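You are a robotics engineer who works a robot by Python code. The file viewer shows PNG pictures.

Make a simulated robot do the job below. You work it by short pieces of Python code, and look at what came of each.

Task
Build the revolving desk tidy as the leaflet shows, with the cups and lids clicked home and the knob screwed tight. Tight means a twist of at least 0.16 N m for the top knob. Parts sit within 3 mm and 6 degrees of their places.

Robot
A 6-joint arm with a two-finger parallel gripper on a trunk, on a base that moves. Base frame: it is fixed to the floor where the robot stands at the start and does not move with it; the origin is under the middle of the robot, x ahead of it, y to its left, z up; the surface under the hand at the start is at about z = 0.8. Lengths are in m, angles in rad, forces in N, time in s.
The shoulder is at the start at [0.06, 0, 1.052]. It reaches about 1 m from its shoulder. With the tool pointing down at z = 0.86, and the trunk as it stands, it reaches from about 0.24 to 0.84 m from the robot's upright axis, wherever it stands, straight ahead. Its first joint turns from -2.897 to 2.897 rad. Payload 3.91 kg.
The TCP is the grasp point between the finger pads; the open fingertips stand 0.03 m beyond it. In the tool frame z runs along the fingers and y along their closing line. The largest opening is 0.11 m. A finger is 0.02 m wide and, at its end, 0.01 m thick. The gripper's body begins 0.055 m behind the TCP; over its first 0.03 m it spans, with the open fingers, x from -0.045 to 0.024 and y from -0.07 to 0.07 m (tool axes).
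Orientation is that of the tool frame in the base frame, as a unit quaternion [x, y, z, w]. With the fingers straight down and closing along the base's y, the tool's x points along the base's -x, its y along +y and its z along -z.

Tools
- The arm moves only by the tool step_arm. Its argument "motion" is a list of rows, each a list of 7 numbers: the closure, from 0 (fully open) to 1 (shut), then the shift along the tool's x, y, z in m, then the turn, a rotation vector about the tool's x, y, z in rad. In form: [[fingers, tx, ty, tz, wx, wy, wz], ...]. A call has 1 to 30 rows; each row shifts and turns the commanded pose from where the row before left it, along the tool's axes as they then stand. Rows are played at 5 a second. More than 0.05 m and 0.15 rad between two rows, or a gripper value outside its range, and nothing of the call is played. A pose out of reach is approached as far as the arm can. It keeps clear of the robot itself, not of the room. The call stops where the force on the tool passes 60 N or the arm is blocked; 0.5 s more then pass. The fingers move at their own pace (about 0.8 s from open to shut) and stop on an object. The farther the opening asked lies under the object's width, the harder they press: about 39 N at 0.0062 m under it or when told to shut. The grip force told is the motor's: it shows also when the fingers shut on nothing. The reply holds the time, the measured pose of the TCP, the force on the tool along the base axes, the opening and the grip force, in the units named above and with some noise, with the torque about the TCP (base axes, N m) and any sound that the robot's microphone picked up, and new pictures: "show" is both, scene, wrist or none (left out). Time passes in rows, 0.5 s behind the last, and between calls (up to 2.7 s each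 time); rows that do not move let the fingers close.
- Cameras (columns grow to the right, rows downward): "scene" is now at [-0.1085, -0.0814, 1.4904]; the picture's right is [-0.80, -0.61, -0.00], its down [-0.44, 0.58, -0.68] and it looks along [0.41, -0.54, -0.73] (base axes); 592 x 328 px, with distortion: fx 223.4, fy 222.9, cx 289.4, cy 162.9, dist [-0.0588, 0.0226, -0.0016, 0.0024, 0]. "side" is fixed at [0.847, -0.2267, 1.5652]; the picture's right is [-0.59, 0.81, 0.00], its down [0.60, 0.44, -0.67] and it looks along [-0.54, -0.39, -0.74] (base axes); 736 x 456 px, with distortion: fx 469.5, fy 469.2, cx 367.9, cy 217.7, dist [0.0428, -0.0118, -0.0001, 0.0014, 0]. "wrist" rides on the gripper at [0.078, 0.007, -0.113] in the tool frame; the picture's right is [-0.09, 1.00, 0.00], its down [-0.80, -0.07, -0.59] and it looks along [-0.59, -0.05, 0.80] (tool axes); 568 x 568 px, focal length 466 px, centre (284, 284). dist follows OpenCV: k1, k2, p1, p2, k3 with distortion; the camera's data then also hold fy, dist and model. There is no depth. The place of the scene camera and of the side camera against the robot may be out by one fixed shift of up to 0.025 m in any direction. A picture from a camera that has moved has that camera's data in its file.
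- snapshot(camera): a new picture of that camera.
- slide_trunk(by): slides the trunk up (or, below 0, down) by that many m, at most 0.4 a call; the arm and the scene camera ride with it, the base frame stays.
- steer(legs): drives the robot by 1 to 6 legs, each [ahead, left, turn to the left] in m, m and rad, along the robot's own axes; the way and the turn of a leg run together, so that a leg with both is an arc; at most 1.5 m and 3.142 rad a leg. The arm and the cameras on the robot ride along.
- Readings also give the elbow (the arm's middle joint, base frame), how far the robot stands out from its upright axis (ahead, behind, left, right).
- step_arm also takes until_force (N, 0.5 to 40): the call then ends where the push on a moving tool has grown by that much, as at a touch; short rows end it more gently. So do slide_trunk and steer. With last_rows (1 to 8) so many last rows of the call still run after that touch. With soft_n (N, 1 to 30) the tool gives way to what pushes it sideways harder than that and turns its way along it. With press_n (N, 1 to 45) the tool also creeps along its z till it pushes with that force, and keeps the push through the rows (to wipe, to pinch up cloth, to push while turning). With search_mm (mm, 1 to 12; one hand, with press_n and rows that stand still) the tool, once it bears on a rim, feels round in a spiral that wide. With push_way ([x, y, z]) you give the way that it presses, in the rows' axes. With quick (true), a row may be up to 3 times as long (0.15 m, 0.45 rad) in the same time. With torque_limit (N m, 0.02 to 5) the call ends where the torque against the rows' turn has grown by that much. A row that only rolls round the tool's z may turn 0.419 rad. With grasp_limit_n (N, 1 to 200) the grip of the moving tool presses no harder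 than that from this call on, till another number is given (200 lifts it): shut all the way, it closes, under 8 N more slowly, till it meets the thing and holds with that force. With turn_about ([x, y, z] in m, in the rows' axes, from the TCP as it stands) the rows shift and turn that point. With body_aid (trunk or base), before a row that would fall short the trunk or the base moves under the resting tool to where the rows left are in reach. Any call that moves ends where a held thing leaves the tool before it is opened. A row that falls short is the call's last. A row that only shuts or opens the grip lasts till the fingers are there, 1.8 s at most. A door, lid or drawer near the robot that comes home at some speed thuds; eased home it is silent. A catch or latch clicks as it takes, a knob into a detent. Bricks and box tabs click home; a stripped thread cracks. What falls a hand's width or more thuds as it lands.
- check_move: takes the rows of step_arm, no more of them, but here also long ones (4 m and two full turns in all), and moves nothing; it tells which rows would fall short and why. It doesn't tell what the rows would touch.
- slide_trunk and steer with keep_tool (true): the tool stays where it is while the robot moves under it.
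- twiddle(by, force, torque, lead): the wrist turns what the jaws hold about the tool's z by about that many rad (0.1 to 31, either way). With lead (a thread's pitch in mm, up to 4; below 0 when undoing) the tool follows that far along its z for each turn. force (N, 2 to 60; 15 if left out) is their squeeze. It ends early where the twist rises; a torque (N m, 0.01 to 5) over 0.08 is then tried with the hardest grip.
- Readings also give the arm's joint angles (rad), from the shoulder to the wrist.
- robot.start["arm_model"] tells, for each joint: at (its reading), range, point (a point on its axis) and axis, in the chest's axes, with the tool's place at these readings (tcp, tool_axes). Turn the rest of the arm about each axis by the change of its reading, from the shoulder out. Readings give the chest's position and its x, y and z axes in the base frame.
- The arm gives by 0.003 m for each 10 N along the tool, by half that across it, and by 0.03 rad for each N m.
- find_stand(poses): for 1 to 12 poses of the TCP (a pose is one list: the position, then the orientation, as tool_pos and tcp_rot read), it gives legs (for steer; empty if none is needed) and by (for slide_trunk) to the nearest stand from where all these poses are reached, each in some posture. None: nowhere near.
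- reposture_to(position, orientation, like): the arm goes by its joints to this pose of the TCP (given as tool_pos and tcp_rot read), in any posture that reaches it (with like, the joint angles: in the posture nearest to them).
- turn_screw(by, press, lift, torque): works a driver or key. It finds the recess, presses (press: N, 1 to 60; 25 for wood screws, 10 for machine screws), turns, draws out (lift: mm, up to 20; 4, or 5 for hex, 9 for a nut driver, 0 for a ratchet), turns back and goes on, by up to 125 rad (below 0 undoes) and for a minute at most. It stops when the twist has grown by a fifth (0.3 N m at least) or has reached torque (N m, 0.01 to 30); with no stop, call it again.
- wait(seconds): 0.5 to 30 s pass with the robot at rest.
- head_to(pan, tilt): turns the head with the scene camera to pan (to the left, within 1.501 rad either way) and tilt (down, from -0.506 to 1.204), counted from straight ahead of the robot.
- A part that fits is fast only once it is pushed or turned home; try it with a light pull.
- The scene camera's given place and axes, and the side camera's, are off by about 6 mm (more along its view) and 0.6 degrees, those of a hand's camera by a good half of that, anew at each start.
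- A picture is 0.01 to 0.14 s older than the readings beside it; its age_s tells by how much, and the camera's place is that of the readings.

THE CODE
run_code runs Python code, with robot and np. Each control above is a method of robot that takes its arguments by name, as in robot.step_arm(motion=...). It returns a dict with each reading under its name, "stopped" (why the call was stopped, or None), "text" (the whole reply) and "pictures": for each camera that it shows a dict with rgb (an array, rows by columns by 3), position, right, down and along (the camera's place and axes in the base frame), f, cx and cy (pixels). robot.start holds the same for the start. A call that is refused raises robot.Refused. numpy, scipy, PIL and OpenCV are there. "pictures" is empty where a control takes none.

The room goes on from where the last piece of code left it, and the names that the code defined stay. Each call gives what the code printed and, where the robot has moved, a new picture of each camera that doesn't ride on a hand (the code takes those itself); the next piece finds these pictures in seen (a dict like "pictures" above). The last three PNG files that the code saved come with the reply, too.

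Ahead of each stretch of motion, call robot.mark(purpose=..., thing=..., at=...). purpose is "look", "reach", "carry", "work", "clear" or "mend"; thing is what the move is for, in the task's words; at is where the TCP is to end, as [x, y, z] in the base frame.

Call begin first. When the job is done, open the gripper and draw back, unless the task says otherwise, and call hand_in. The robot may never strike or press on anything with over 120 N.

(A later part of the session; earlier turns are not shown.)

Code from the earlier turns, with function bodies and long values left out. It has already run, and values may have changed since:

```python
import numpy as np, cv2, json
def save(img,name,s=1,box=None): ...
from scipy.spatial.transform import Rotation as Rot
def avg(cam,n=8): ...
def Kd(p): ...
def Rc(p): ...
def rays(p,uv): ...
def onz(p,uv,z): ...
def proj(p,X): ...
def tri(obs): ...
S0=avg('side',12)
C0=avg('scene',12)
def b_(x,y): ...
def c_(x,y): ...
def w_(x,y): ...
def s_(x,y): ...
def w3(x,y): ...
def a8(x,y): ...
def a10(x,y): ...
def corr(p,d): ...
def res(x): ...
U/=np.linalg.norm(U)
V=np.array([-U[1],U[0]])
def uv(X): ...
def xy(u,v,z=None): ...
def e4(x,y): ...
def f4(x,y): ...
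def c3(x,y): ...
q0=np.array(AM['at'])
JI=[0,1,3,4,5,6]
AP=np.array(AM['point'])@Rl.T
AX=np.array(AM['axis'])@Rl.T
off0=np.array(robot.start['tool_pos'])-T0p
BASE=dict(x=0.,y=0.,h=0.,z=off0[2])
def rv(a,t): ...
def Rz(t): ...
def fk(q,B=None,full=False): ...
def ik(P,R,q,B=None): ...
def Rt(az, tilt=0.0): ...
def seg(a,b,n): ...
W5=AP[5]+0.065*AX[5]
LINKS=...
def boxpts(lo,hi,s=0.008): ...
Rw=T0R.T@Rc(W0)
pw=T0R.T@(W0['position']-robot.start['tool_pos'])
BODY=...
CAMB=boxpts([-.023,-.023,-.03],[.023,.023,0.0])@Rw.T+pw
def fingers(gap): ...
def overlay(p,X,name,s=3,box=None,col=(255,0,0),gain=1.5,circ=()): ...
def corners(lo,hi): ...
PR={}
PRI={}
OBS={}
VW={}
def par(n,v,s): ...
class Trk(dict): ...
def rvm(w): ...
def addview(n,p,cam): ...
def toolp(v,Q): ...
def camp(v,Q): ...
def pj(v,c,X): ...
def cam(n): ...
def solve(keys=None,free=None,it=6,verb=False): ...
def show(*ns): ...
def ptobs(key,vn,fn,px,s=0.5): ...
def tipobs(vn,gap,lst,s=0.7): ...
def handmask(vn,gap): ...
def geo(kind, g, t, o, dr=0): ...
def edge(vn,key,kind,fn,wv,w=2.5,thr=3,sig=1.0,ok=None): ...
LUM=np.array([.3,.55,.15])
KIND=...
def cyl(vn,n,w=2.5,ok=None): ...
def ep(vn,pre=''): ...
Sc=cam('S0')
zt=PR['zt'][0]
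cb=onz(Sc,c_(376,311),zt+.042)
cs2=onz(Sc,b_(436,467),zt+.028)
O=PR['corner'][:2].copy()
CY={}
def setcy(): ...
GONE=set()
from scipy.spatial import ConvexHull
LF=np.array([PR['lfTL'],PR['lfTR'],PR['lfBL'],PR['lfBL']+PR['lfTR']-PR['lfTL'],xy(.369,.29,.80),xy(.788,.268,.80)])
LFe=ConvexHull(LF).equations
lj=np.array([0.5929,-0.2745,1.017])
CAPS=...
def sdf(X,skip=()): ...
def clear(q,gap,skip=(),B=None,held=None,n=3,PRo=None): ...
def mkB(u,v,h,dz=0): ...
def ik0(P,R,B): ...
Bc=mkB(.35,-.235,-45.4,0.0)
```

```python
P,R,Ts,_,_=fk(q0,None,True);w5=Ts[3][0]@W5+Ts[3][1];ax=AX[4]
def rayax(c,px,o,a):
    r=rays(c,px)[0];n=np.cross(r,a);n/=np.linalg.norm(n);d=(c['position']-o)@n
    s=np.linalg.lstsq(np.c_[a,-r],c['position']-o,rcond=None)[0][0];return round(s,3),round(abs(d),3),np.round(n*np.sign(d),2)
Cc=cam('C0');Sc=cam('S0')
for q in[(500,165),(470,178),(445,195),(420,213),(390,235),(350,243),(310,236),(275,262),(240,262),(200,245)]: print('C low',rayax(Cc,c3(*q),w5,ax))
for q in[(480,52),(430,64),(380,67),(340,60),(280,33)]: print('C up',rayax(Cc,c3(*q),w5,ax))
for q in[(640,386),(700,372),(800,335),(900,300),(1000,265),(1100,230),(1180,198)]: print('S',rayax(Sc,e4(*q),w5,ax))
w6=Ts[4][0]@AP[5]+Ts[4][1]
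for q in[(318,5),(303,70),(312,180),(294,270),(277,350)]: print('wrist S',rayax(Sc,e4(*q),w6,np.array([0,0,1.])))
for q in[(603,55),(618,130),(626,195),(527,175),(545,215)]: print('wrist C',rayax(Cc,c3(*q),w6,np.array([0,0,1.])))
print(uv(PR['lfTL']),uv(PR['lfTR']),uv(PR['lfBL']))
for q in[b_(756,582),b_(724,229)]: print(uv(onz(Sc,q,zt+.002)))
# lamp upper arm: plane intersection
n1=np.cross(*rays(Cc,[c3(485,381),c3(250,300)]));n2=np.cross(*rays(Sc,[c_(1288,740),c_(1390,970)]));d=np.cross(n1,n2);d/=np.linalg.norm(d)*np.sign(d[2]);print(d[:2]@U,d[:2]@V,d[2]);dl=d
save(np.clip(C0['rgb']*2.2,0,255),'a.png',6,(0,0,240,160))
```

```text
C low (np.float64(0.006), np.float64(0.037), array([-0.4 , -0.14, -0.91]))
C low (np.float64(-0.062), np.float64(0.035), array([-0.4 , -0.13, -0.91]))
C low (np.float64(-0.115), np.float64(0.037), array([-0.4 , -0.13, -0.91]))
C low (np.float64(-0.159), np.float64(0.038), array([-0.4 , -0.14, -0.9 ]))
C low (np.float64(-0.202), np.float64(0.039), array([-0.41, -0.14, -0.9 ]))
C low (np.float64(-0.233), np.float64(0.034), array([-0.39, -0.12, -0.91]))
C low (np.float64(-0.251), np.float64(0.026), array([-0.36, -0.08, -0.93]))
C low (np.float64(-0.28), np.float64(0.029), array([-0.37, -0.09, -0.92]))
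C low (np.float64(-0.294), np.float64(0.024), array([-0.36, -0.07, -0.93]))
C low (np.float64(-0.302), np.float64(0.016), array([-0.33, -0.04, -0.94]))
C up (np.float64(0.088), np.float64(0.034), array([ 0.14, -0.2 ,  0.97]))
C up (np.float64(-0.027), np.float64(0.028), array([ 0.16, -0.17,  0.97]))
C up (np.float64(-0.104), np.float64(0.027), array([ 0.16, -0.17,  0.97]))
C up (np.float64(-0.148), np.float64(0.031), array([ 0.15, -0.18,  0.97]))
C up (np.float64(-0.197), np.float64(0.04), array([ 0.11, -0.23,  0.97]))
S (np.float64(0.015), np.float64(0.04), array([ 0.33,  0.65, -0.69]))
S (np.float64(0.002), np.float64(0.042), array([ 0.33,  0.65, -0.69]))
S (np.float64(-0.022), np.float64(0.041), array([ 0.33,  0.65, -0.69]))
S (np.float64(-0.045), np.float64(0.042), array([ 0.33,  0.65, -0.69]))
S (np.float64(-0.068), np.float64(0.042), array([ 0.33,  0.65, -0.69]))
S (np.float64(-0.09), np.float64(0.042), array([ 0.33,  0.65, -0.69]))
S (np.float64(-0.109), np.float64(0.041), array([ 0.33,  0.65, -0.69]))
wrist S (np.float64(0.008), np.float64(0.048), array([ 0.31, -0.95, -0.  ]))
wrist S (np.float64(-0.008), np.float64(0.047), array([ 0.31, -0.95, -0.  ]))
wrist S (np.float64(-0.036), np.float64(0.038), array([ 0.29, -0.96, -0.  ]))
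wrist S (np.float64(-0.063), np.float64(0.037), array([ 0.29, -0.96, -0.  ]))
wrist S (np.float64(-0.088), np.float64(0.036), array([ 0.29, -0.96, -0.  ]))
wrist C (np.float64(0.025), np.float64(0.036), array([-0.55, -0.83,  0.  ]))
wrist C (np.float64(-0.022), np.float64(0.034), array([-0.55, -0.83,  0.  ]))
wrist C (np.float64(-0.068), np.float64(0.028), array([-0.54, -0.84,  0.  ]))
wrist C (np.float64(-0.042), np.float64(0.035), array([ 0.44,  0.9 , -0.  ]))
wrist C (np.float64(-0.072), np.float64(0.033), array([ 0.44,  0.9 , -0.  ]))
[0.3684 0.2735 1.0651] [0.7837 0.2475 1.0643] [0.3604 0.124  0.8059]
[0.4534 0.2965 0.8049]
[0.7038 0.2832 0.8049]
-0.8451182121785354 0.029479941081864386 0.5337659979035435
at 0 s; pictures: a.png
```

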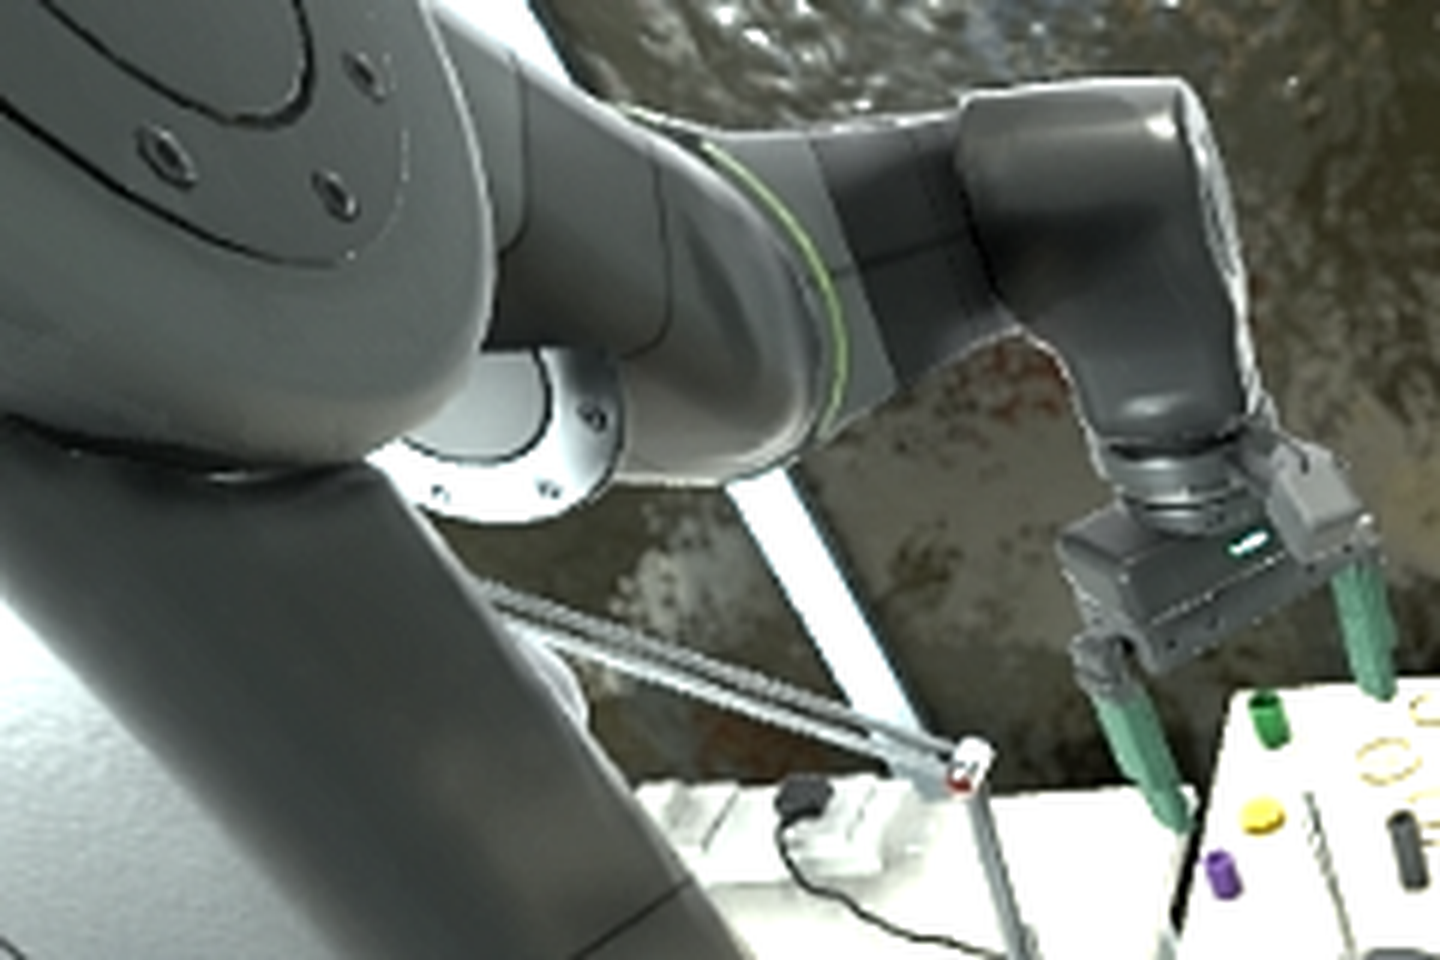

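```python
from scipy.spatial import cKDTree
def mkleaf():
    global LFT
    TL,TR,BL=PR['lfTL'],PR['lfTR'],PR['lfBL']
    a,b=np.meshgrid(np.linspace(0,1,140),np.linspace(0,1,100));F=[TL+a.reshape(-1,1)*(TR-TL)+b.reshape(-1,1)*(BL-TL)]
    for f,(u_,v_) in((.2,(.4534,.2965)),(.8,(.7038,.2832))):
        A=xy(u_,v_,.803);Bq=BL+f*(TR-TL);Cq=Bq+.72*(TL-BL);k=(a+b<=1);F.append(A+a[k][:,None]*(Bq-A)+b[k][:,None]*(Cq-A))
    F.append(BL+a.reshape(-1,1)*(TR-TL)+b.reshape(-1,1)*(xy(.371,.315,.805)-BL))
    LFT=cKDTree(np.concatenate(F))
mkleaf()
CAPS=dict(lamp1=(np.array([0.622,-0.2425,0.77]),lj,.024),lamp2=(lj,lj+dl*.35,.022))
def sdf(X,skip=()):
    D={}
    for n,(c,r,z0,z1) in CY.items():
        if n in skip: continue
        a=np.hypot(X[:,0]-c[0],X[:,1]-c[1])-r;b=np.maximum(z0-X[:,2],X[:,2]-z1)
        D[n]=np.hypot(np.maximum(a,0),np.maximum(b,0))+np.minimum(np.maximum(a,b),0)
    for n,(a,b,r) in CAPS.items():
        t=np.clip((X-a)@(b-a)/((b-a)@(b-a)),0,1);D[n]=np.linalg.norm(X-a-t[:,None]*(b-a),axis=1)-r
    D['leaflet']=np.minimum(LFT.query(X,distance_upper_bound=.15 if len(X)<100 else .06)[0],.2)-.002
    u=(X[:,:2]-O)@U;v=(X[:,:2]-O)@V
    if 'table' not in skip: D['table']=np.maximum(X[:,2]-PR['zt'][0],-v)
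    D['wall']=0.845-u;D['window']=0.62-v
    return D
LINKS=[(1,seg(AP[1],AP[3],12),0.07),(2,seg(AP[3]-0.03*AX[3],AP[3]+0.03*AX[3],2),0.07),(2,seg(W5-0.36*AX[4],W5-0.2*AX[4],10),0.05),(3,seg(W5-0.2*AX[4],W5,16),0.043),
       (4,seg(AP[5]+[0,0,-0.03],AP[5]+[0,0,-0.08],5),0.037),(4,seg(AP[5]-0.005*AX[5],W5,5),0.045)]
BODY=np.r_[boxpts([-.024,-.056,-.085],[.024,.056,-.055]),boxpts([-.046,-.018,-.105],[-.02,.018,-.06]),boxpts([-.027,-.058,-.118],[.027,.058,-.08])]
CAMB=np.r_[boxpts([-.021,-.021,-.03],[.021,.021,0.002])@Rw.T+pw,boxpts([.03,-.01,-.14],[.08,.02,-.115])]
def fingers(gap):
    f=np.r_[boxpts([-.01,gap/2,0.005],[.01,gap/2+.01,.03],.005),boxpts([-.011,gap/2,-.045],[.011,gap/2+.016,0.005],.006),boxpts([-.02,gap/2,-.07],[.02,gap/2+.016,-.05],.008)]
    return np.r_[f,f*[1,-1,1]]
for st in[(.35,-.235,-45.4,0.07),(.35,-.21,-45.4,0.07),(.42,-.21,-45.4,0.07),(.28,-.21,-45.4,0.07)]:
  B_=mkB(*st);print(st)
  for nm in['blue2','blue3','or1','gr1','gr3','lid1','lid3','stray.h','purple','knob']:
    c,r,z0,z1=CY[nm];s=''
    for tilt in(0,-12,12):
      o=[]
      for az in range(-180,180,30):
        R=Rt(az,tilt);P=np.r_[c,max(z1-.015,z0+.003)]-R@[0,0,.03];q,e=ik0(P,R,B_)
        if e<1e-3:o.append((clear(q,2*r+.014,(nm,'table','stray'),B_,n=1)[0],az))
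      s+=f' | {tilt}: {max(o) if o else None}'
    print('  ',nm,s)
```

```text
(0.35, -0.235, -45.4, 0.07)
   blue2  | 0: ((43, 'body-window'), -90) | -12: ((63, 'body-window'), -90) | 12: ((37, 'body-window'), 30)
   blue3  | 0: ((61, 'arm-window'), 30) | -12: ((66, 'body-blue3'), -90) | 12: ((63, 'fing-knob'), 30)
   or1  | 0: ((4, 'body-leaflet'), -30) | -12: ((21, 'body-leaflet'), -180) | 12: ((30, 'cam-leaflet'), -30)
   gr1  | 0: ((51, 'body-window'), 0) | -12: ((57, 'body-window'), -30) | 12: ((51, 'body-window'), 0)
   gr3  | 0: ((31, 'fing-leaflet'), 60) | -12: ((32, 'fing-washer'), 60) | 12: ((38, 'cam-leaflet'), -90)
   lid1  | 0: ((24, 'arm-leaflet'), 150) | -12: ((41, 'fing-or1'), 150) | 12: ((31, 'fing-or1'), 0)
   lid3  | 0: ((31, 'body-blue3'), 150) | -12: ((21, 'fing-knob'), -60) | 12: ((36, 'arm-leaflet'), 150)
   stray.h  | 0: ((58, 'arm-leaflet'), 150) | -12: ((55, 'body-blue3'), -30) | 12: ((59, 'body-blue3'), -180)
   purple  | 0: ((15, 'arm-lamp1'), 150) | -12: ((50, 'fing-lid2'), 90) | 12: ((37, 'fing-lid2'), -60)
   knob  | 0: ((31, 'body-blue3'), 30) | -12: ((28, 'arm-leaflet'), -120) | 12: ((28, 'arm-leaflet'), 60)
(0.35, -0.21, -45.4, 0.07)
   blue2  | 0: ((43, 'body-window'), -90) | -12: ((63, 'body-window'), -90) | 12: ((37, 'body-window'), 30)
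   blue3  | 0: ((60, 'arm-window'), 30) | -12: ((66, 'body-blue3'), -90) | 12: ((63, 'fing-knob'), 30)
   or1  | 0: ((4, 'body-leaflet'), -30) | -12: ((21, 'body-leaflet'), -180) | 12: ((30, 'cam-leaflet'), -30)
   gr1  | 0: ((51, 'body-window'), 0) | -12: ((57, 'body-window'), -30) | 12: ((51, 'body-window'), 0)
   gr3  | 0: ((31, 'fing-leaflet'), 60) | -12: ((32, 'fing-washer'), 60) | 12: ((38, 'cam-leaflet'), -90)
   lid1  | 0: ((24, 'arm-leaflet'), 150) | -12: ((41, 'fing-or1'), 150) | 12: ((31, 'fing-or1'), 0)
   lid3  | 0: ((31, 'body-blue3'), 150) | -12: ((21, 'fing-knob'), -60) | 12: ((36, 'fing-knob'), 150)
   stray.h  | 0: ((67, 'arm-leaflet'), -180) | -12: ((55, 'body-blue3'), -30) | 12: ((63, 'fing-knob'), -60)
   purple  | 0: ((15, 'arm-lamp1'), 150) | -12: ((50, 'fing-lid2'), 90) | 12: ((37, 'fing-lid2'), -60)
   knob  | 0: ((31, 'body-blue3'), 30) | -12: ((33, 'arm-leaflet'), -150) | 12: ((33, 'arm-leaflet'), 30)
(0.42, -0.21, -45.4, 0.07)
   blue2  | 0: ((43, 'arm-window'), -90) | -12: ((63, 'body-window'), -90) | 12: ((37, 'body-window'), 30)
   blue3  | 0: ((66, 'arm-window'), -90) | -12: ((66, 'body-blue3'), -90) | 12: ((63, 'fing-knob'), 30)
   or1  | 0: ((4, 'body-leaflet'), -30) | -12: ((21, 'body-leaflet'), -180) | 12: ((30, 'cam-leaflet'), -30)
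   gr1  | 0: ((51, 'body-window'), 0) | -12: ((57, 'body-window'), -30) | 12: ((51, 'body-window'), -180)
   gr3  | 0: ((28, 'arm-leaflet'), 120) | -12: ((42, 'fing-leaflet'), 90) | 12: ((38, 'cam-leaflet'), -90)
   lid1  | 0: ((25, 'arm-leaflet'), 0) | -12: ((41, 'fing-or1'), 150) | 12: ((31, 'fing-or1'), 0)
   lid3  | 0: ((31, 'body-blue3'), 150) | -12: ((21, 'fing-knob'), -60) | 12: ((36, 'fing-knob'), 150)
   stray.h  | 0: ((66, 'arm-leaflet'), 150) | -12: ((55, 'body-blue3'), -30) | 12: ((63, 'fing-knob'), -60)
   purple  | 0: ((13, 'arm-lamp1'), 150) | -12: ((50, 'fing-lid2'), 90) | 12: ((37, 'fing-lid2'), -60)
   knob  | 0: ((31, 'body-blue3'), 30) | -12: ((28, 'arm-leaflet'), -120) | 12: ((28, 'arm-leaflet'), 60)
(0.28, -0.21, -45.4, 0.07)
   blue2  | 0: ((41, 'arm-window'), -90) | -12: ((63, 'body-window'), -90) | 12: ((37, 'body-window'), 30)
   blue3  | 0: ((55, 'arm-window'), 30) | -12: ((66, 'body-blue3'), -90) | 12: ((63, 'fing-knob'), 30)
   or1  | 0: ((4, 'body-leaflet'), -30) | -12: ((21, 'body-leaflet'), -180) | 12: ((30, 'cam-leaflet'), -30)
   gr1  | 0: ((51, 'body-window'), 0) | -12: ((57, 'body-window'), -30) | 12: ((51, 'body-window'), 0)
   gr3  | 0: ((31, 'fing-leaflet'), 60) | -12: ((32, 'fing-washer'), 60) | 12: ((38, 'cam-leaflet'), -90)
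   lid1  | 0: ((24, 'arm-leaflet'), 0) | -12: ((41, 'fing-or1'), 150) | 12: ((31, 'fing-or1'), 0)
   lid3  | 0: ((31, 'arm-leaflet'), 150) | -12: ((21, 'fing-knob'), -60) | 12: ((26, 'arm-leaflet'), 150)
   stray.h  | 0: ((64, 'arm-leaflet'), 150) | -12: ((55, 'body-blue3'), -30) | 12: ((59, 'body-blue3'), -180)
   purple  | 0: ((18, 'arm-lamp1'), 150) | -12: ((50, 'fing-lid2'), 90) | 12: ((37, 'fing-lid2'), -60)
   knob  | 0: ((31, 'body-blue3'), 30) | -12: ((35, 'arm-leaflet'), -150) | 12: ((35, 'arm-leaflet'), 30)
at 0 s; pictures: none, as the robot has not moved
```

```python
th=np.radians(-45.4);d=xy(.35,-.228);Vm=np.array([[np.sin(th),-(1-np.cos(th))],[1-np.cos(th),np.sin(th)]])/th;leg=np.linalg.solve(Vm,d);print(d,leg)
robot.mark(purpose='reach',thing='white washer (take a stand from which all parts are in reach)',at=[0.344,-0.33,1.137])
r=robot.slide_trunk(by=0.06,keep_tool=True);print(r['text'])
r=robot.steer(legs=[[float(leg[0]),float(leg[1]),float(th)]],keep_tool=True);print(r['text'])
robot.mark(purpose='look',thing='table with the parts and the leaflet',at=list(r['tool_pos']))
r=robot.head_to(pan=0.0,tilt=0.85);print(r['text'])
```

```text
[-0.0042 -0.236 ] [ 0.0895 -0.2251]
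clock: 1.6
tool_pos: [0.3447, -0.3286, 1.1348]
tcp_rot: [0.0, 1.0, 0.001, 0.0]
ft_force: [-0.4, -0.4, 0.9]
moment: [0.0, 0.02, -0.05]
finger_gap: 0.1099
gripper_force: 0.0
joint angles: [0.707, 0.389, 0.0, 1.578, 0.0, 1.176, -0.707]
elbow: [0.1459, -0.075, 1.5265]
trunk travel left (down, up): [-0.527, 0.013]
robot x, y, heading: [0.0019, -0.0009, 0.005]
stands out: [0.443, 0.28, 0.28, 0.4]
chest position: [0.0001, -0.0008, 1.1095]
chest axes: [[1.0, 0.0, -0.0004], [0.0, 1.0, 0.0009], [0.0004, -0.0009, 1.0]]
head pan, tilt: [-0.92, 0.822]
clock: 8.6
tool_pos: [0.3383, -0.3417, 1.1368]
tcp_rot: [0.014, 1.0, -0.001, -0.001]
ft_force: [0.0, -0.8, 0.1]
moment: [-0.02, -0.03, -0.01]
finger_gap: 0.1099
gripper_force: 0.1
joint angles: [-0.845, 0.117, 0.0, 1.897, -0.002, 1.127, 0.059]
elbow: [0.0292, -0.2806, 1.5391]
trunk travel left (down, up): [-0.524, 0.016]
robot x, y, heading: [-0.0093, -0.2388, -0.814]
stands out: [0.368, 0.28, 0.284, 0.28]
chest position: [-0.009, -0.241, 1.1094]
chest axes: [[0.6848, -0.7288, 0.0001], [0.7288, 0.6848, -0.0004], [0.0003, 0.0003, 1.0]]
head pan, tilt: [-0.92, 0.822]
clock: 10.2
tool_pos: [0.3384, -0.3416, 1.1367]
tcp_rot: [0.014, 1.0, -0.001, -0.001]
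ft_force: [-0.3, -0.7, 0.1]
moment: [0.01, 0.0, -0.04]
finger_gap: 0.1099
gripper_force: 0.1
joint angles: [-0.845, 0.117, 0.0, 1.899, -0.002, 1.127, 0.058]
elbow: [0.0292, -0.2806, 1.5391]
trunk travel left (down, up): [-0.524, 0.016]
robot x, y, heading: [-0.0093, -0.2387, -0.814]
stands out: [0.368, 0.28, 0.284, 0.28]
chest position: [-0.0089, -0.2409, 1.1094]
chest axes: [[0.6849, -0.7286, 0.0], [0.7286, 0.6849, -0.0005], [0.0003, 0.0003, 1.0]]
head pan, tilt: [-0.002, 0.852]
at 10 s; pictures: scene, side
```

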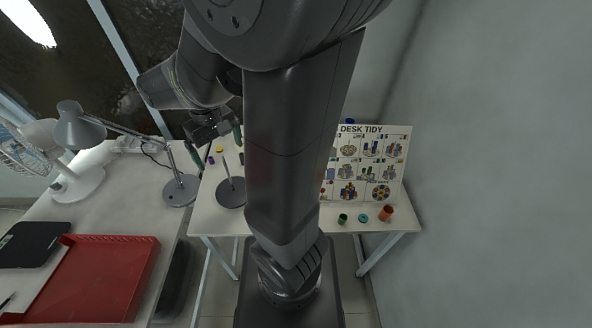

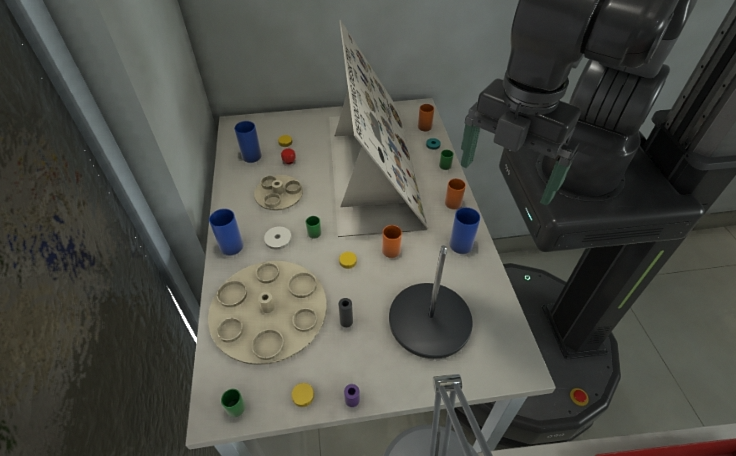

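```python
last=r
def pose(r): return np.array(r['tool_pos']),Rot.from_quat(r['tcp_rot']).as_matrix()
def syncB(r):
    A=np.array(r['chest axes']);BASE['h']=np.arctan2(A[0,1],A[0,0]);p,_=fk(np.array(r['joint angles']));d=np.array(r['tool_pos'])-p
    BASE['x']+=d[0];BASE['y']+=d[1];BASE['z']+=d[2]
syncB(r);print(BASE,uv([BASE['x'],BASE['y']]),Rot.from_matrix(fk(np.array(r['joint angles']))[1]@pose(r)[1].T).as_rotvec())
nv=[0]
def wview(n=4):
    nv[0]+=1;vn='W%d'%nv[0];v=addview(vn,avg('wrist',n),'W');v['gap']=last['finger_gap'];handmask(vn,v['gap']);return vn
vn=wview();print(VW[vn]['TP'],r['tool_pos'])
PRI['v'+vn]=(np.zeros(6),np.array([.01]*3+[.01]*3))
tipobs(vn,0.11,[(1,-1,w3(377,615)),(-1,-1,w3(424,765)),(1,1,w3(1382,527)),(-1,1,w3(1360,683))]);OBS.pop((vn,'tips'))
def keys(vn): return [k for k in OBS if k[0]==vn]
for w in(6,3,1.5):
    for n in('base','or1','lid1','lid2','purple','dark'): cyl(vn,n,w)
    edge(vn,'rod','side',lambda Q:(np.r_[Q['base'],Q['zt'][0]+.15],Q['rod'][0],.04),-LUM,w)
    solve(keys(vn),['v'+vn],verb=True)
show('v'+vn)
overlay(VW[vn]['p'],ep(vn),'a.png',2.5,(0,0,568,380),gain=1.3)
```

```text
{'x': np.float64(-0.006497389169128731), 'y': np.float64(-0.24042742103210105), 'h': np.float64(-0.8163044846028336), 'z': np.float64(1.1087080427058518)} [ 0.3548 -0.2265] [ 0.0002 -0.0009 -0.0005]
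[ 0.3372 -0.3422  1.1373] [0.3384, -0.3416, 1.1367]
rms 0.25859637481432823 479
rms 0.23533097988398397 469
rms 0.21857439091299521 458
vW1 [-0.56  1.09 -0.06  1.66  0.56  0.96] +- [0.51 0.32 0.45 1.15 1.53 0.72]
at 10 s; pictures: a.png
```

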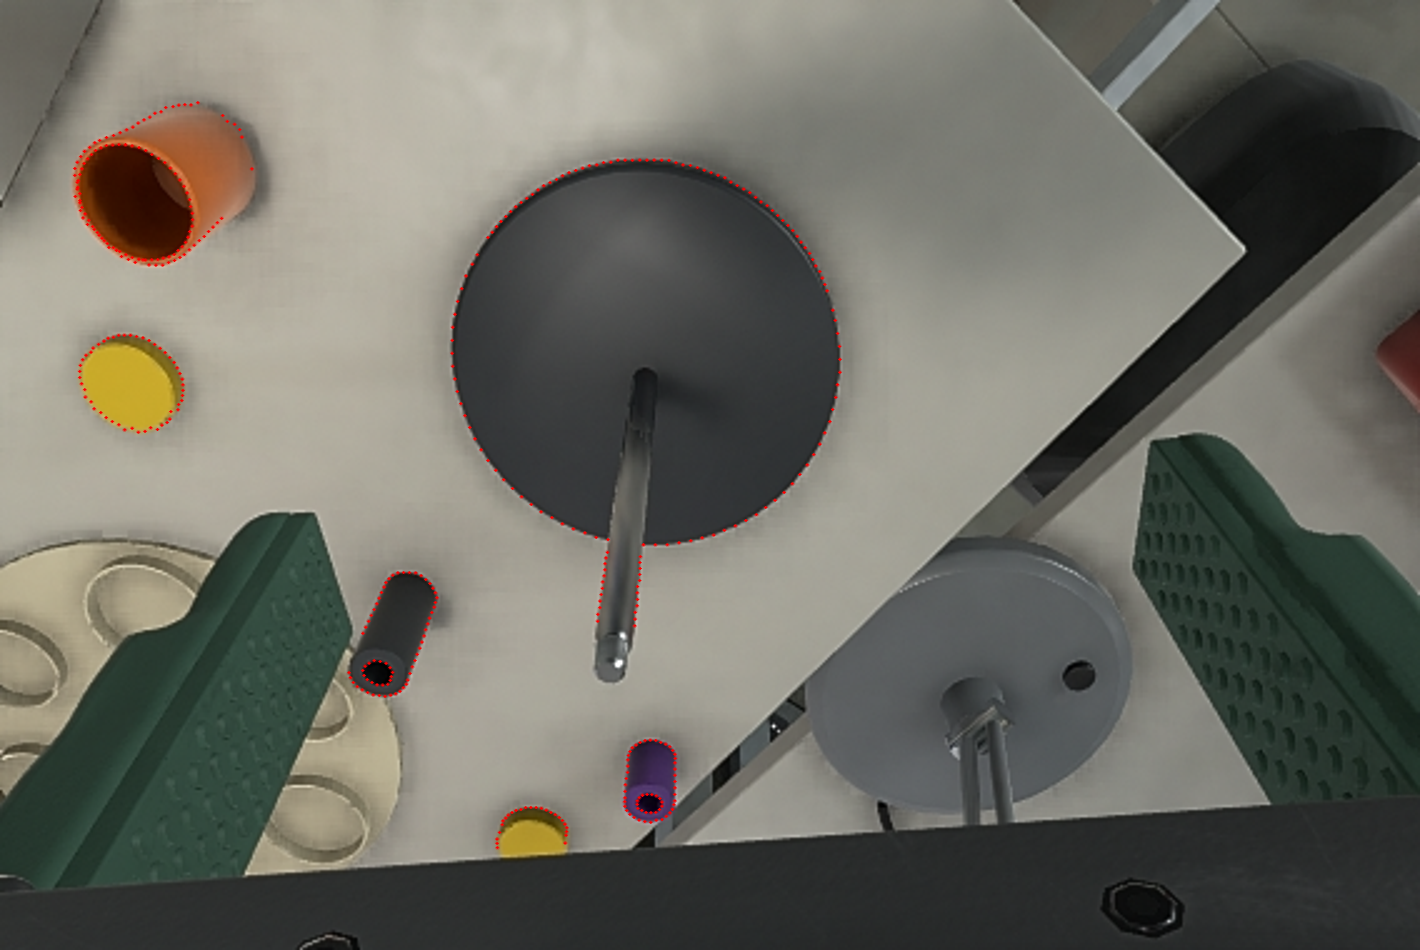

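```python
from scipy.ndimage import uniform_filter1d
def plan(wps,start=None,sm=0.7):
    # wps: (P,R,speed); piecewise straight, smoothed in time -> flowing path sampled at 5 Hz
    P,R=start or pose(last);dt=.02;Ps=[P];Qs=[Rot.from_matrix(R).as_quat()]
    for w in wps:
        P1,R1=np.array(w[0]),w[1];sp=w[2] if len(w)>2 else .22;rvv=Rot.from_matrix(R.T@R1).as_rotvec()
        n=max(1,int(np.ceil(max(np.linalg.norm(P1-P)/sp,np.linalg.norm(rvv)/.7)/dt)))
        for f in np.arange(1,n+1)/n:
            Ps.append(P+f*(P1-P));q=Rot.from_matrix(R@rvm(rvv*f)).as_quat();Qs.append(q*np.sign(q@Qs[-1]))
        P,R=P1,R1
    k=int(sm/dt)//2*2+1;A=np.c_[Ps,Qs];A=np.r_[[A[0]]*(k//2+1),A,[A[-1]]*(k//2+1)];A=uniform_filter1d(A,k,axis=0,mode='nearest')
    N=int(np.ceil((len(A)-3)*dt/.2));t=np.linspace(1,len(A)-2,N+1);A=np.array([np.interp(t,np.arange(len(A)),a) for a in A.T]).T
    return [(a[:3],Rot.from_quat(a[3:]).as_matrix()) for a in A]
def rows(tr,gaps):
    gaps=np.ones(len(tr)-1)*gaps
    return [[float(np.clip(1-g/.11,0,1))]+(a[1].T@(b[0]-a[0])).tolist()+Rot.from_matrix(a[1].T@b[1]).as_rotvec().tolist() for a,b,g in zip(tr,tr[1:],gaps)]
def chk(tr,gaps,skip=(),held=None,q=None,n=5):
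    q=np.array(last['joint angles']) if q is None else q;gaps=np.ones(len(tr)-1)*gaps;best={};mx=0;em=0;q6=9
    for i,((P,R),g) in enumerate(zip(tr[1:],gaps)):
        q1,e=ik(P,R,q);mx=max(mx,np.abs(q1-q).max());em=max(em,e)
        for qq in((q+q1)/2,q1):
            for d,k in clear(qq,g,skip,held=held,n=8):
                if d<best.get(k,(1e9,))[0]: best[k]=(d,i)
        q=q1;q6=min(q6,abs(q[5]))
    b=sorted((d,k,i) for k,(d,i) in best.items())
    print('rows',len(tr)-1,'ikerr %.4f maxdq %.2f minq6 %.2f'%(em,mx,q6),'q',np.round(q[JI],2),b[:n]);chk.q=q;return b[0][0] if em<1e-3 else -99
def rep(r):
    P,R=pose(r);snd=[l for l in r['text'].split('\n') if l.split(':')[0] not in('clock','tool_pos','tcp_rot','ft_force','moment','finger_gap','gripper_force','joint angles','elbow','trunk travel left (down, up)','robot x, y, heading','stands out','chest position','chest axes','head pan, tilt')]
    print('t',r['clock'],'P',P,'F',r['ft_force'],'M',r['moment'],'gap',r['finger_gap'],r['gripper_force'],'stop',r['stopped'],snd)
LOG=[]
def run(m,**k):
    global last
    last=robot.step_arm(motion=m,**k);rep(last);syncB(last);LOG.append(last);return last
def mark(p,t,at): robot.mark(purpose=p,thing=t,at=[round(float(a),4) for a in at])
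Z=np.array([0,0,1.]);zt=PR['zt'][0]
gC=np.array([-.01,0,.03])
for az in range(-5,30,5):
    R=Rt(az,48);P=np.r_[PR['washer'],zt+.001]-R@gC;q,e=ik0(P,R,BASE);print(az,np.round(q[JI],2),clear(q,.066,('washer','table'),n=4))
R=Rt(5,48);Pg=np.r_[PR['washer'],zt+.001]-R@gC;hx=R[:,0]*[1,1,0];hx/=np.linalg.norm(hx);Ph=Pg+.05*Z-.015*hx
tr=plan([(xy(.27,.38,1.10),Rt(-10,36)),(Ph+.04*Z-.02*hx,R),(Ph,R,.12)]);g=np.linspace(.11,.068,len(tr))[1:]
chk(tr,g);print(robot.check_move(motion=rows(tr,g))['text'])
```

```text
-5 [-0.32  1.35  1.11 -0.83  1.22 -0.67] [(15, 'fing-gr3'), (21, 'body-blue2'), (21, 'fing-blue2'), (24, 'body-btray')]
0 [-0.32  1.33  1.18 -0.9   1.15 -0.67] [(13, 'fing-gr3'), (22, 'fing-blue2'), (24, 'body-btray'), (27, 'body-blue2')]
5 [-0.32  1.31  1.24 -0.97  1.08 -0.66] [(13, 'fing-gr3'), (22, 'fing-blue2'), (24, 'body-btray'), (30, 'fing-btray')]
10 [-0.32  1.3   1.31 -1.06  1.01 -0.65] [(12, 'fing-gr3'), (23, 'fing-blue2'), (24, 'body-btray'), (28, 'fing-btray')]
15 [-0.31  1.28  1.37 -1.15  0.95 -0.62] [(11, 'fing-gr3'), (24, 'body-btray'), (25, 'fing-blue2'), (25, 'fing-btray')]
20 [-0.3   1.26  1.43 -1.26  0.89 -0.59] [(9, 'fing-gr3'), (23, 'fing-btray'), (24, 'body-btray'), (26, 'fing-blue2')]
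25 [-0.28  1.25  1.49 -1.38  0.84 -0.55] [(6, 'fing-gr3'), (20, 'fing-btray'), (24, 'body-btray'), (26, 'fing-blue2')]
rows 17 ikerr 0.0000 maxdq 0.13 minq6 1.13 q [-0.35  1.22  1.27 -0.92  1.13 -0.71] [(22, 'fing-gr3', 16), (25, 'fing-blue2', 14), (46, 'fing-washer', 16), (51, 'fing-table', 16), (59, 'fing-btray', 16)]
every row is in reach
at 10 s; pictures: scene, side
```

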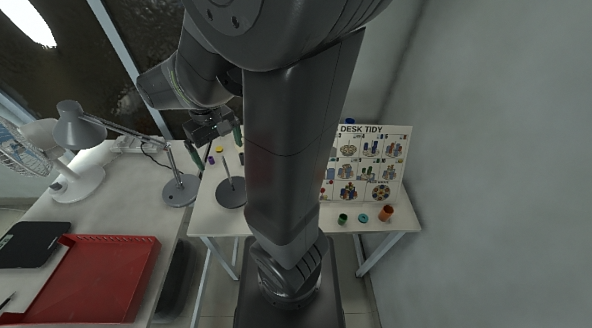

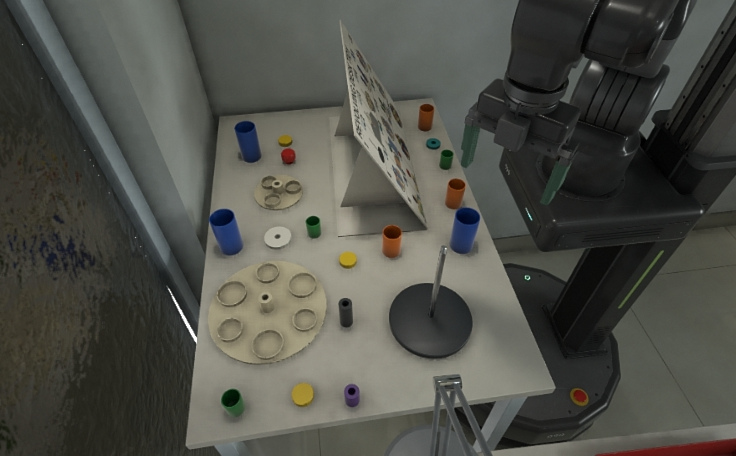

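```python
mark('reach','white washer',Ph)
r=run(rows(tr,g),show='wrist');print('err',pose(r)[0]-Ph,Rot.from_matrix(pose(r)[1]@R.T).as_rotvec(),r['trunk travel left (down, up)'])
vn=wview();print(vn,VW[vn]['TP']-pose(r)[0],Rot.from_matrix(VW[vn]['TR']@pose(r)[1].T).as_rotvec(), r['pictures']['wrist']['position']-VW[vn]['o'])
def circ3(c,r,n=60): t=np.linspace(0,2*np.pi,n,endpoint=False);return np.array(c)+np.c_[r*np.cos(t),r*np.sin(t),0*t]
def cyls(ns): return np.concatenate([circ3(np.r_[CY[n][0],CY[n][3]],CY[n][1]) for n in ns])
overlay(cam(vn),cyls(['washer','gr3','blue2','stray','stray.h']),'a.png',2.5,(0,0,568,380),gain=1.3)
```

```text
t 14.6 P [ 0.4584 -0.7081  0.8834] F [0.1, -0.7, 0.1] M [0.0, 0.04, -0.03] gap 0.0678 0.0 stop None ["joints allow a turn about the tool's z of: [3.665, -2.269]"]
err [0.0002 0.0023 0.002 ] [ 0.0052 -0.0007  0.0019] [-0.524, 0.016]
W2 [-0.0003 -0.0015  0.0013] [-0.0005 -0.0002  0.0008] [0. 0. 0.]
at 15 s; pictures: scene, side, a.png
```

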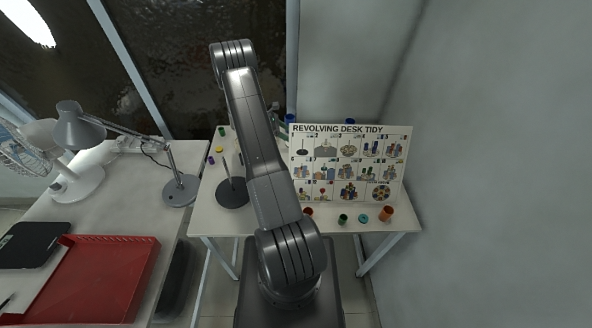

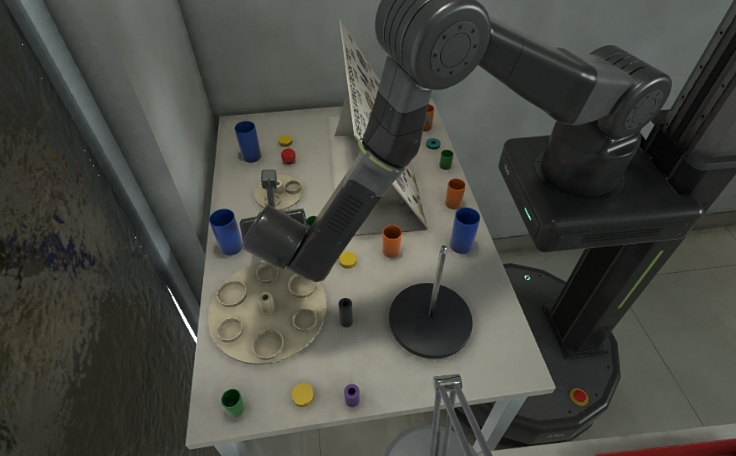

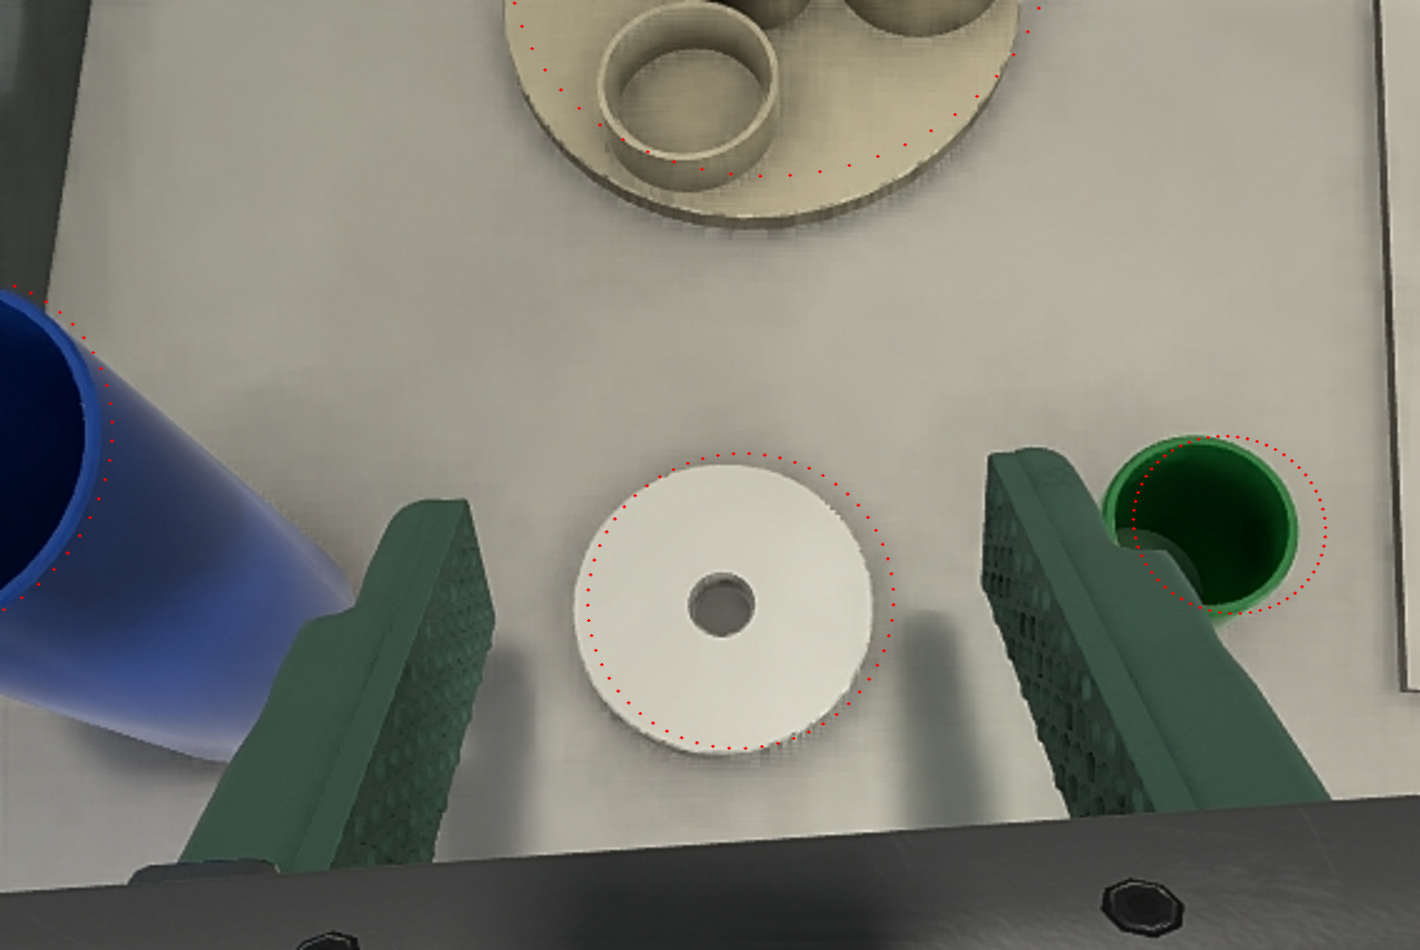

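```python
def z25(x,y): return ((x+.5)/2.5-.5,(y+.5)/2.5-.5)
VS=np.array([.0008]*3+[.0012]*3)
for n in('W0','W1','W2'): PRI['v'+n]=(np.zeros(6),VS)
def wview(n=4):
    nv[0]+=1;vn='W%d'%nv[0];v=addview(vn,avg('wrist',n),'W');v['gap']=last['finger_gap'];v['rd']=pose(last);PRI['v'+vn]=(np.zeros(6),VS);handmask(vn,v['gap']);return vn
VW['W2']['rd']=pose(last)
tipobs('W2',0.0678,[(1,-1,z25(467,500)),(-1,-1,z25(495,620)),(1,1,z25(989,453)),(-1,1,z25(982,583))])
# tray: plate r, plate t, ring pitch r, ring top, hub r, hub top, hole r ; ring radii (in,out)
par('dstray',[.054,.003,.034,.013,.0115,.029,.0058],.005);par('dbtray',[.105,.003,.075,.010,.0115,.04,.0058],.005)
par('rgreen',[.0145,.016],.003);par('rblue',[.0238,.0255],.003);par('rorange',[.019,.0205],.003)
par('astray',np.radians(21),.1);par('abtray',np.radians(44),.1)
def rings(ty): return [(k*2*np.pi/3,'rgreen') for k in range(3)] if ty=='stray' else [(k*np.pi/3,'rblue' if k%2==0 else 'rorange') for k in range(6)]
def tray(vn,ty,w=2.5,fr=None,ok=None,thr=2.5,plate=True,hub=True,only=None,tag=''):
    D='d'+ty
    fr=fr or (lambda Q:(np.r_[Q[ty],Q['zt'][0]],Rz(Q['a'+ty][0])))
    def C(off,r):
        def f(Q): c,A=fr(Q); return (c+A@off(Q),r(Q),0,A)
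        return f
    k=ty+tag
    if plate:
        edge(vn,k+'.pn','near',C(lambda Q:[0,0,Q[D][1]],lambda Q:Q[D][0]),LUM,w,thr,ok=ok)
        edge(vn,k+'.pf','far',C(lambda Q:[0,0,Q[D][1]],lambda Q:Q[D][0]),[1,.3,-1.1],w,thr*.6,ok=ok,sig=2)
    if hub:
        edge(vn,k+'.hi','all',C(lambda Q:[0,0,Q[D][5]],lambda Q:Q[D][6]),-LUM,w,thr,ok=ok)
        edge(vn,k+'.ho','all',C(lambda Q:[0,0,Q[D][5]],lambda Q:Q[D][4]),LUM,w,thr,ok=ok)
    if VW[vn]['cam']=='W':
      for i,(a,rn) in enumerate(rings(ty)):
        if only is not None and i not in only: continue
        off=lambda Q,a=a:[Q[D][2]*np.cos(a),Q[D][2]*np.sin(a),Q[D][3]]
        edge(vn,k+'.ri%d'%i,'all',C(off,lambda Q,rn=rn:Q[rn][0]),-LUM,w,thr,ok=ok)
        edge(vn,k+'.ro%d'%i,'all',C(off,lambda Q,rn=rn:Q[rn][1]),LUM,w,thr,ok=ok)
vn='W2'
for w in(12,4,2):
    for n in('washer','gr3','blue2'): cyl(vn,n,w)
    solve(verb=True)
c=cam('W2');rc=onz(c,z25(689,79),PR['zt'][0]+.013);print(rc,PR['stray'])
for w in(3,2):
    tray('S0','stray',w);tray('S0','btray',w);solve(keys('S0'),['stray','btray','dstray','dbtray'])
d=rc[:2]-PR['stray'];PR['astray'][0]=np.arctan2(d[1],d[0]);print(d,np.hypot(*d))
for w in(5,3,1.5):
    tray(vn,'stray',w,only=[0]);tray('W0','btray',w,hub=False);tray('W1','btray',w,hub=False)
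    solve(None,['stray','btray','dstray','dbtray','astray','abtray','rgreen','rblue','rorange'])
solve(verb=True)
show('mW','fW','fing','zt','vW0','vW1','vW2','washer','dwasher','dgreen','dblue','dstray','dbtray','rgreen','rblue','rorange','base','rod')
overlay(VW[vn]['p'],ep(vn),'a.png',2.5,(0,0,568,380),gain=1.3)
overlay(VW['W1']['p'],ep('W1'),'b.png',5,(0,200,200,360),gain=1.3)
save(VW[vn]['p']['rgb'],'c.png',14,(264,218,314,268))
```

```text
rms 0.2285974433797152 2693
rms 0.22701444586445724 2672
rms 0.22139726770671567 2667
[ 0.3724 -0.815   0.8151] [ 0.3365 -0.827 ]
[0.0331 0.0128] 0.035514461094155056
rms 0.21785151953799445 3443
mW [-1.51 -3.51  1.19 -1.82 -4.95  3.74] +- [0.55 0.25 0.91 1.12 1.6  1.64]
fW [0.19] +- [2.49]
fing [ 9.72  0.55 30.02] +- [0.11 0.25 0.39]
zt [801.66] +- [1.35]
vW0 [ 0.37 -0.5   0.09 -0.98 -0.44  0.07] +- [0.57 0.56 0.56 0.94 0.97 0.87]
vW1 [-0.12  0.55 -0.09  0.64  0.36  0.56] +- [0.57 0.56 0.56 0.94 0.98 0.87]
vW2 [-0.27  0.01  0.01  0.08 -0.11 -0.33] +- [0.72 0.73 0.67 1.18 1.11 1.14]
washer [ 441.58 -734.59] +- [0.75 0.92]
dwasher [27.63  7.69  6.15] +- [0.17 1.08 0.09]
dgreen [13.81 39.88 13.81] +- [0.11 0.75 0.1 ]
dblue [23.28 88.29 21.97] +- [0.13 0.61 0.16]
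dstray [53.74  5.47 32.03 14.85 12.16 31.46  5.49] +- [0.56 1.89 2.72 3.66 0.72 1.96 0.74]
dbtray [107.18   3.94  75.84  13.2   11.93  38.73   5.56] +- [0.35 0.66 0.26 0.5  0.47 0.91 0.49]
rgreen [15.7  17.04] +- [0.32 0.35]
rblue [25.18 27.11] +- [0.17 0.17]
rorange [20.03 22.12] +- [0.29 0.29]
base [ 420.39 -379.8 ] +- [0.74 0.56]
rod [  4.89 210.35] +- [0.1  1.06]
at 15 s; pictures: a.png, b.png, c.png
```

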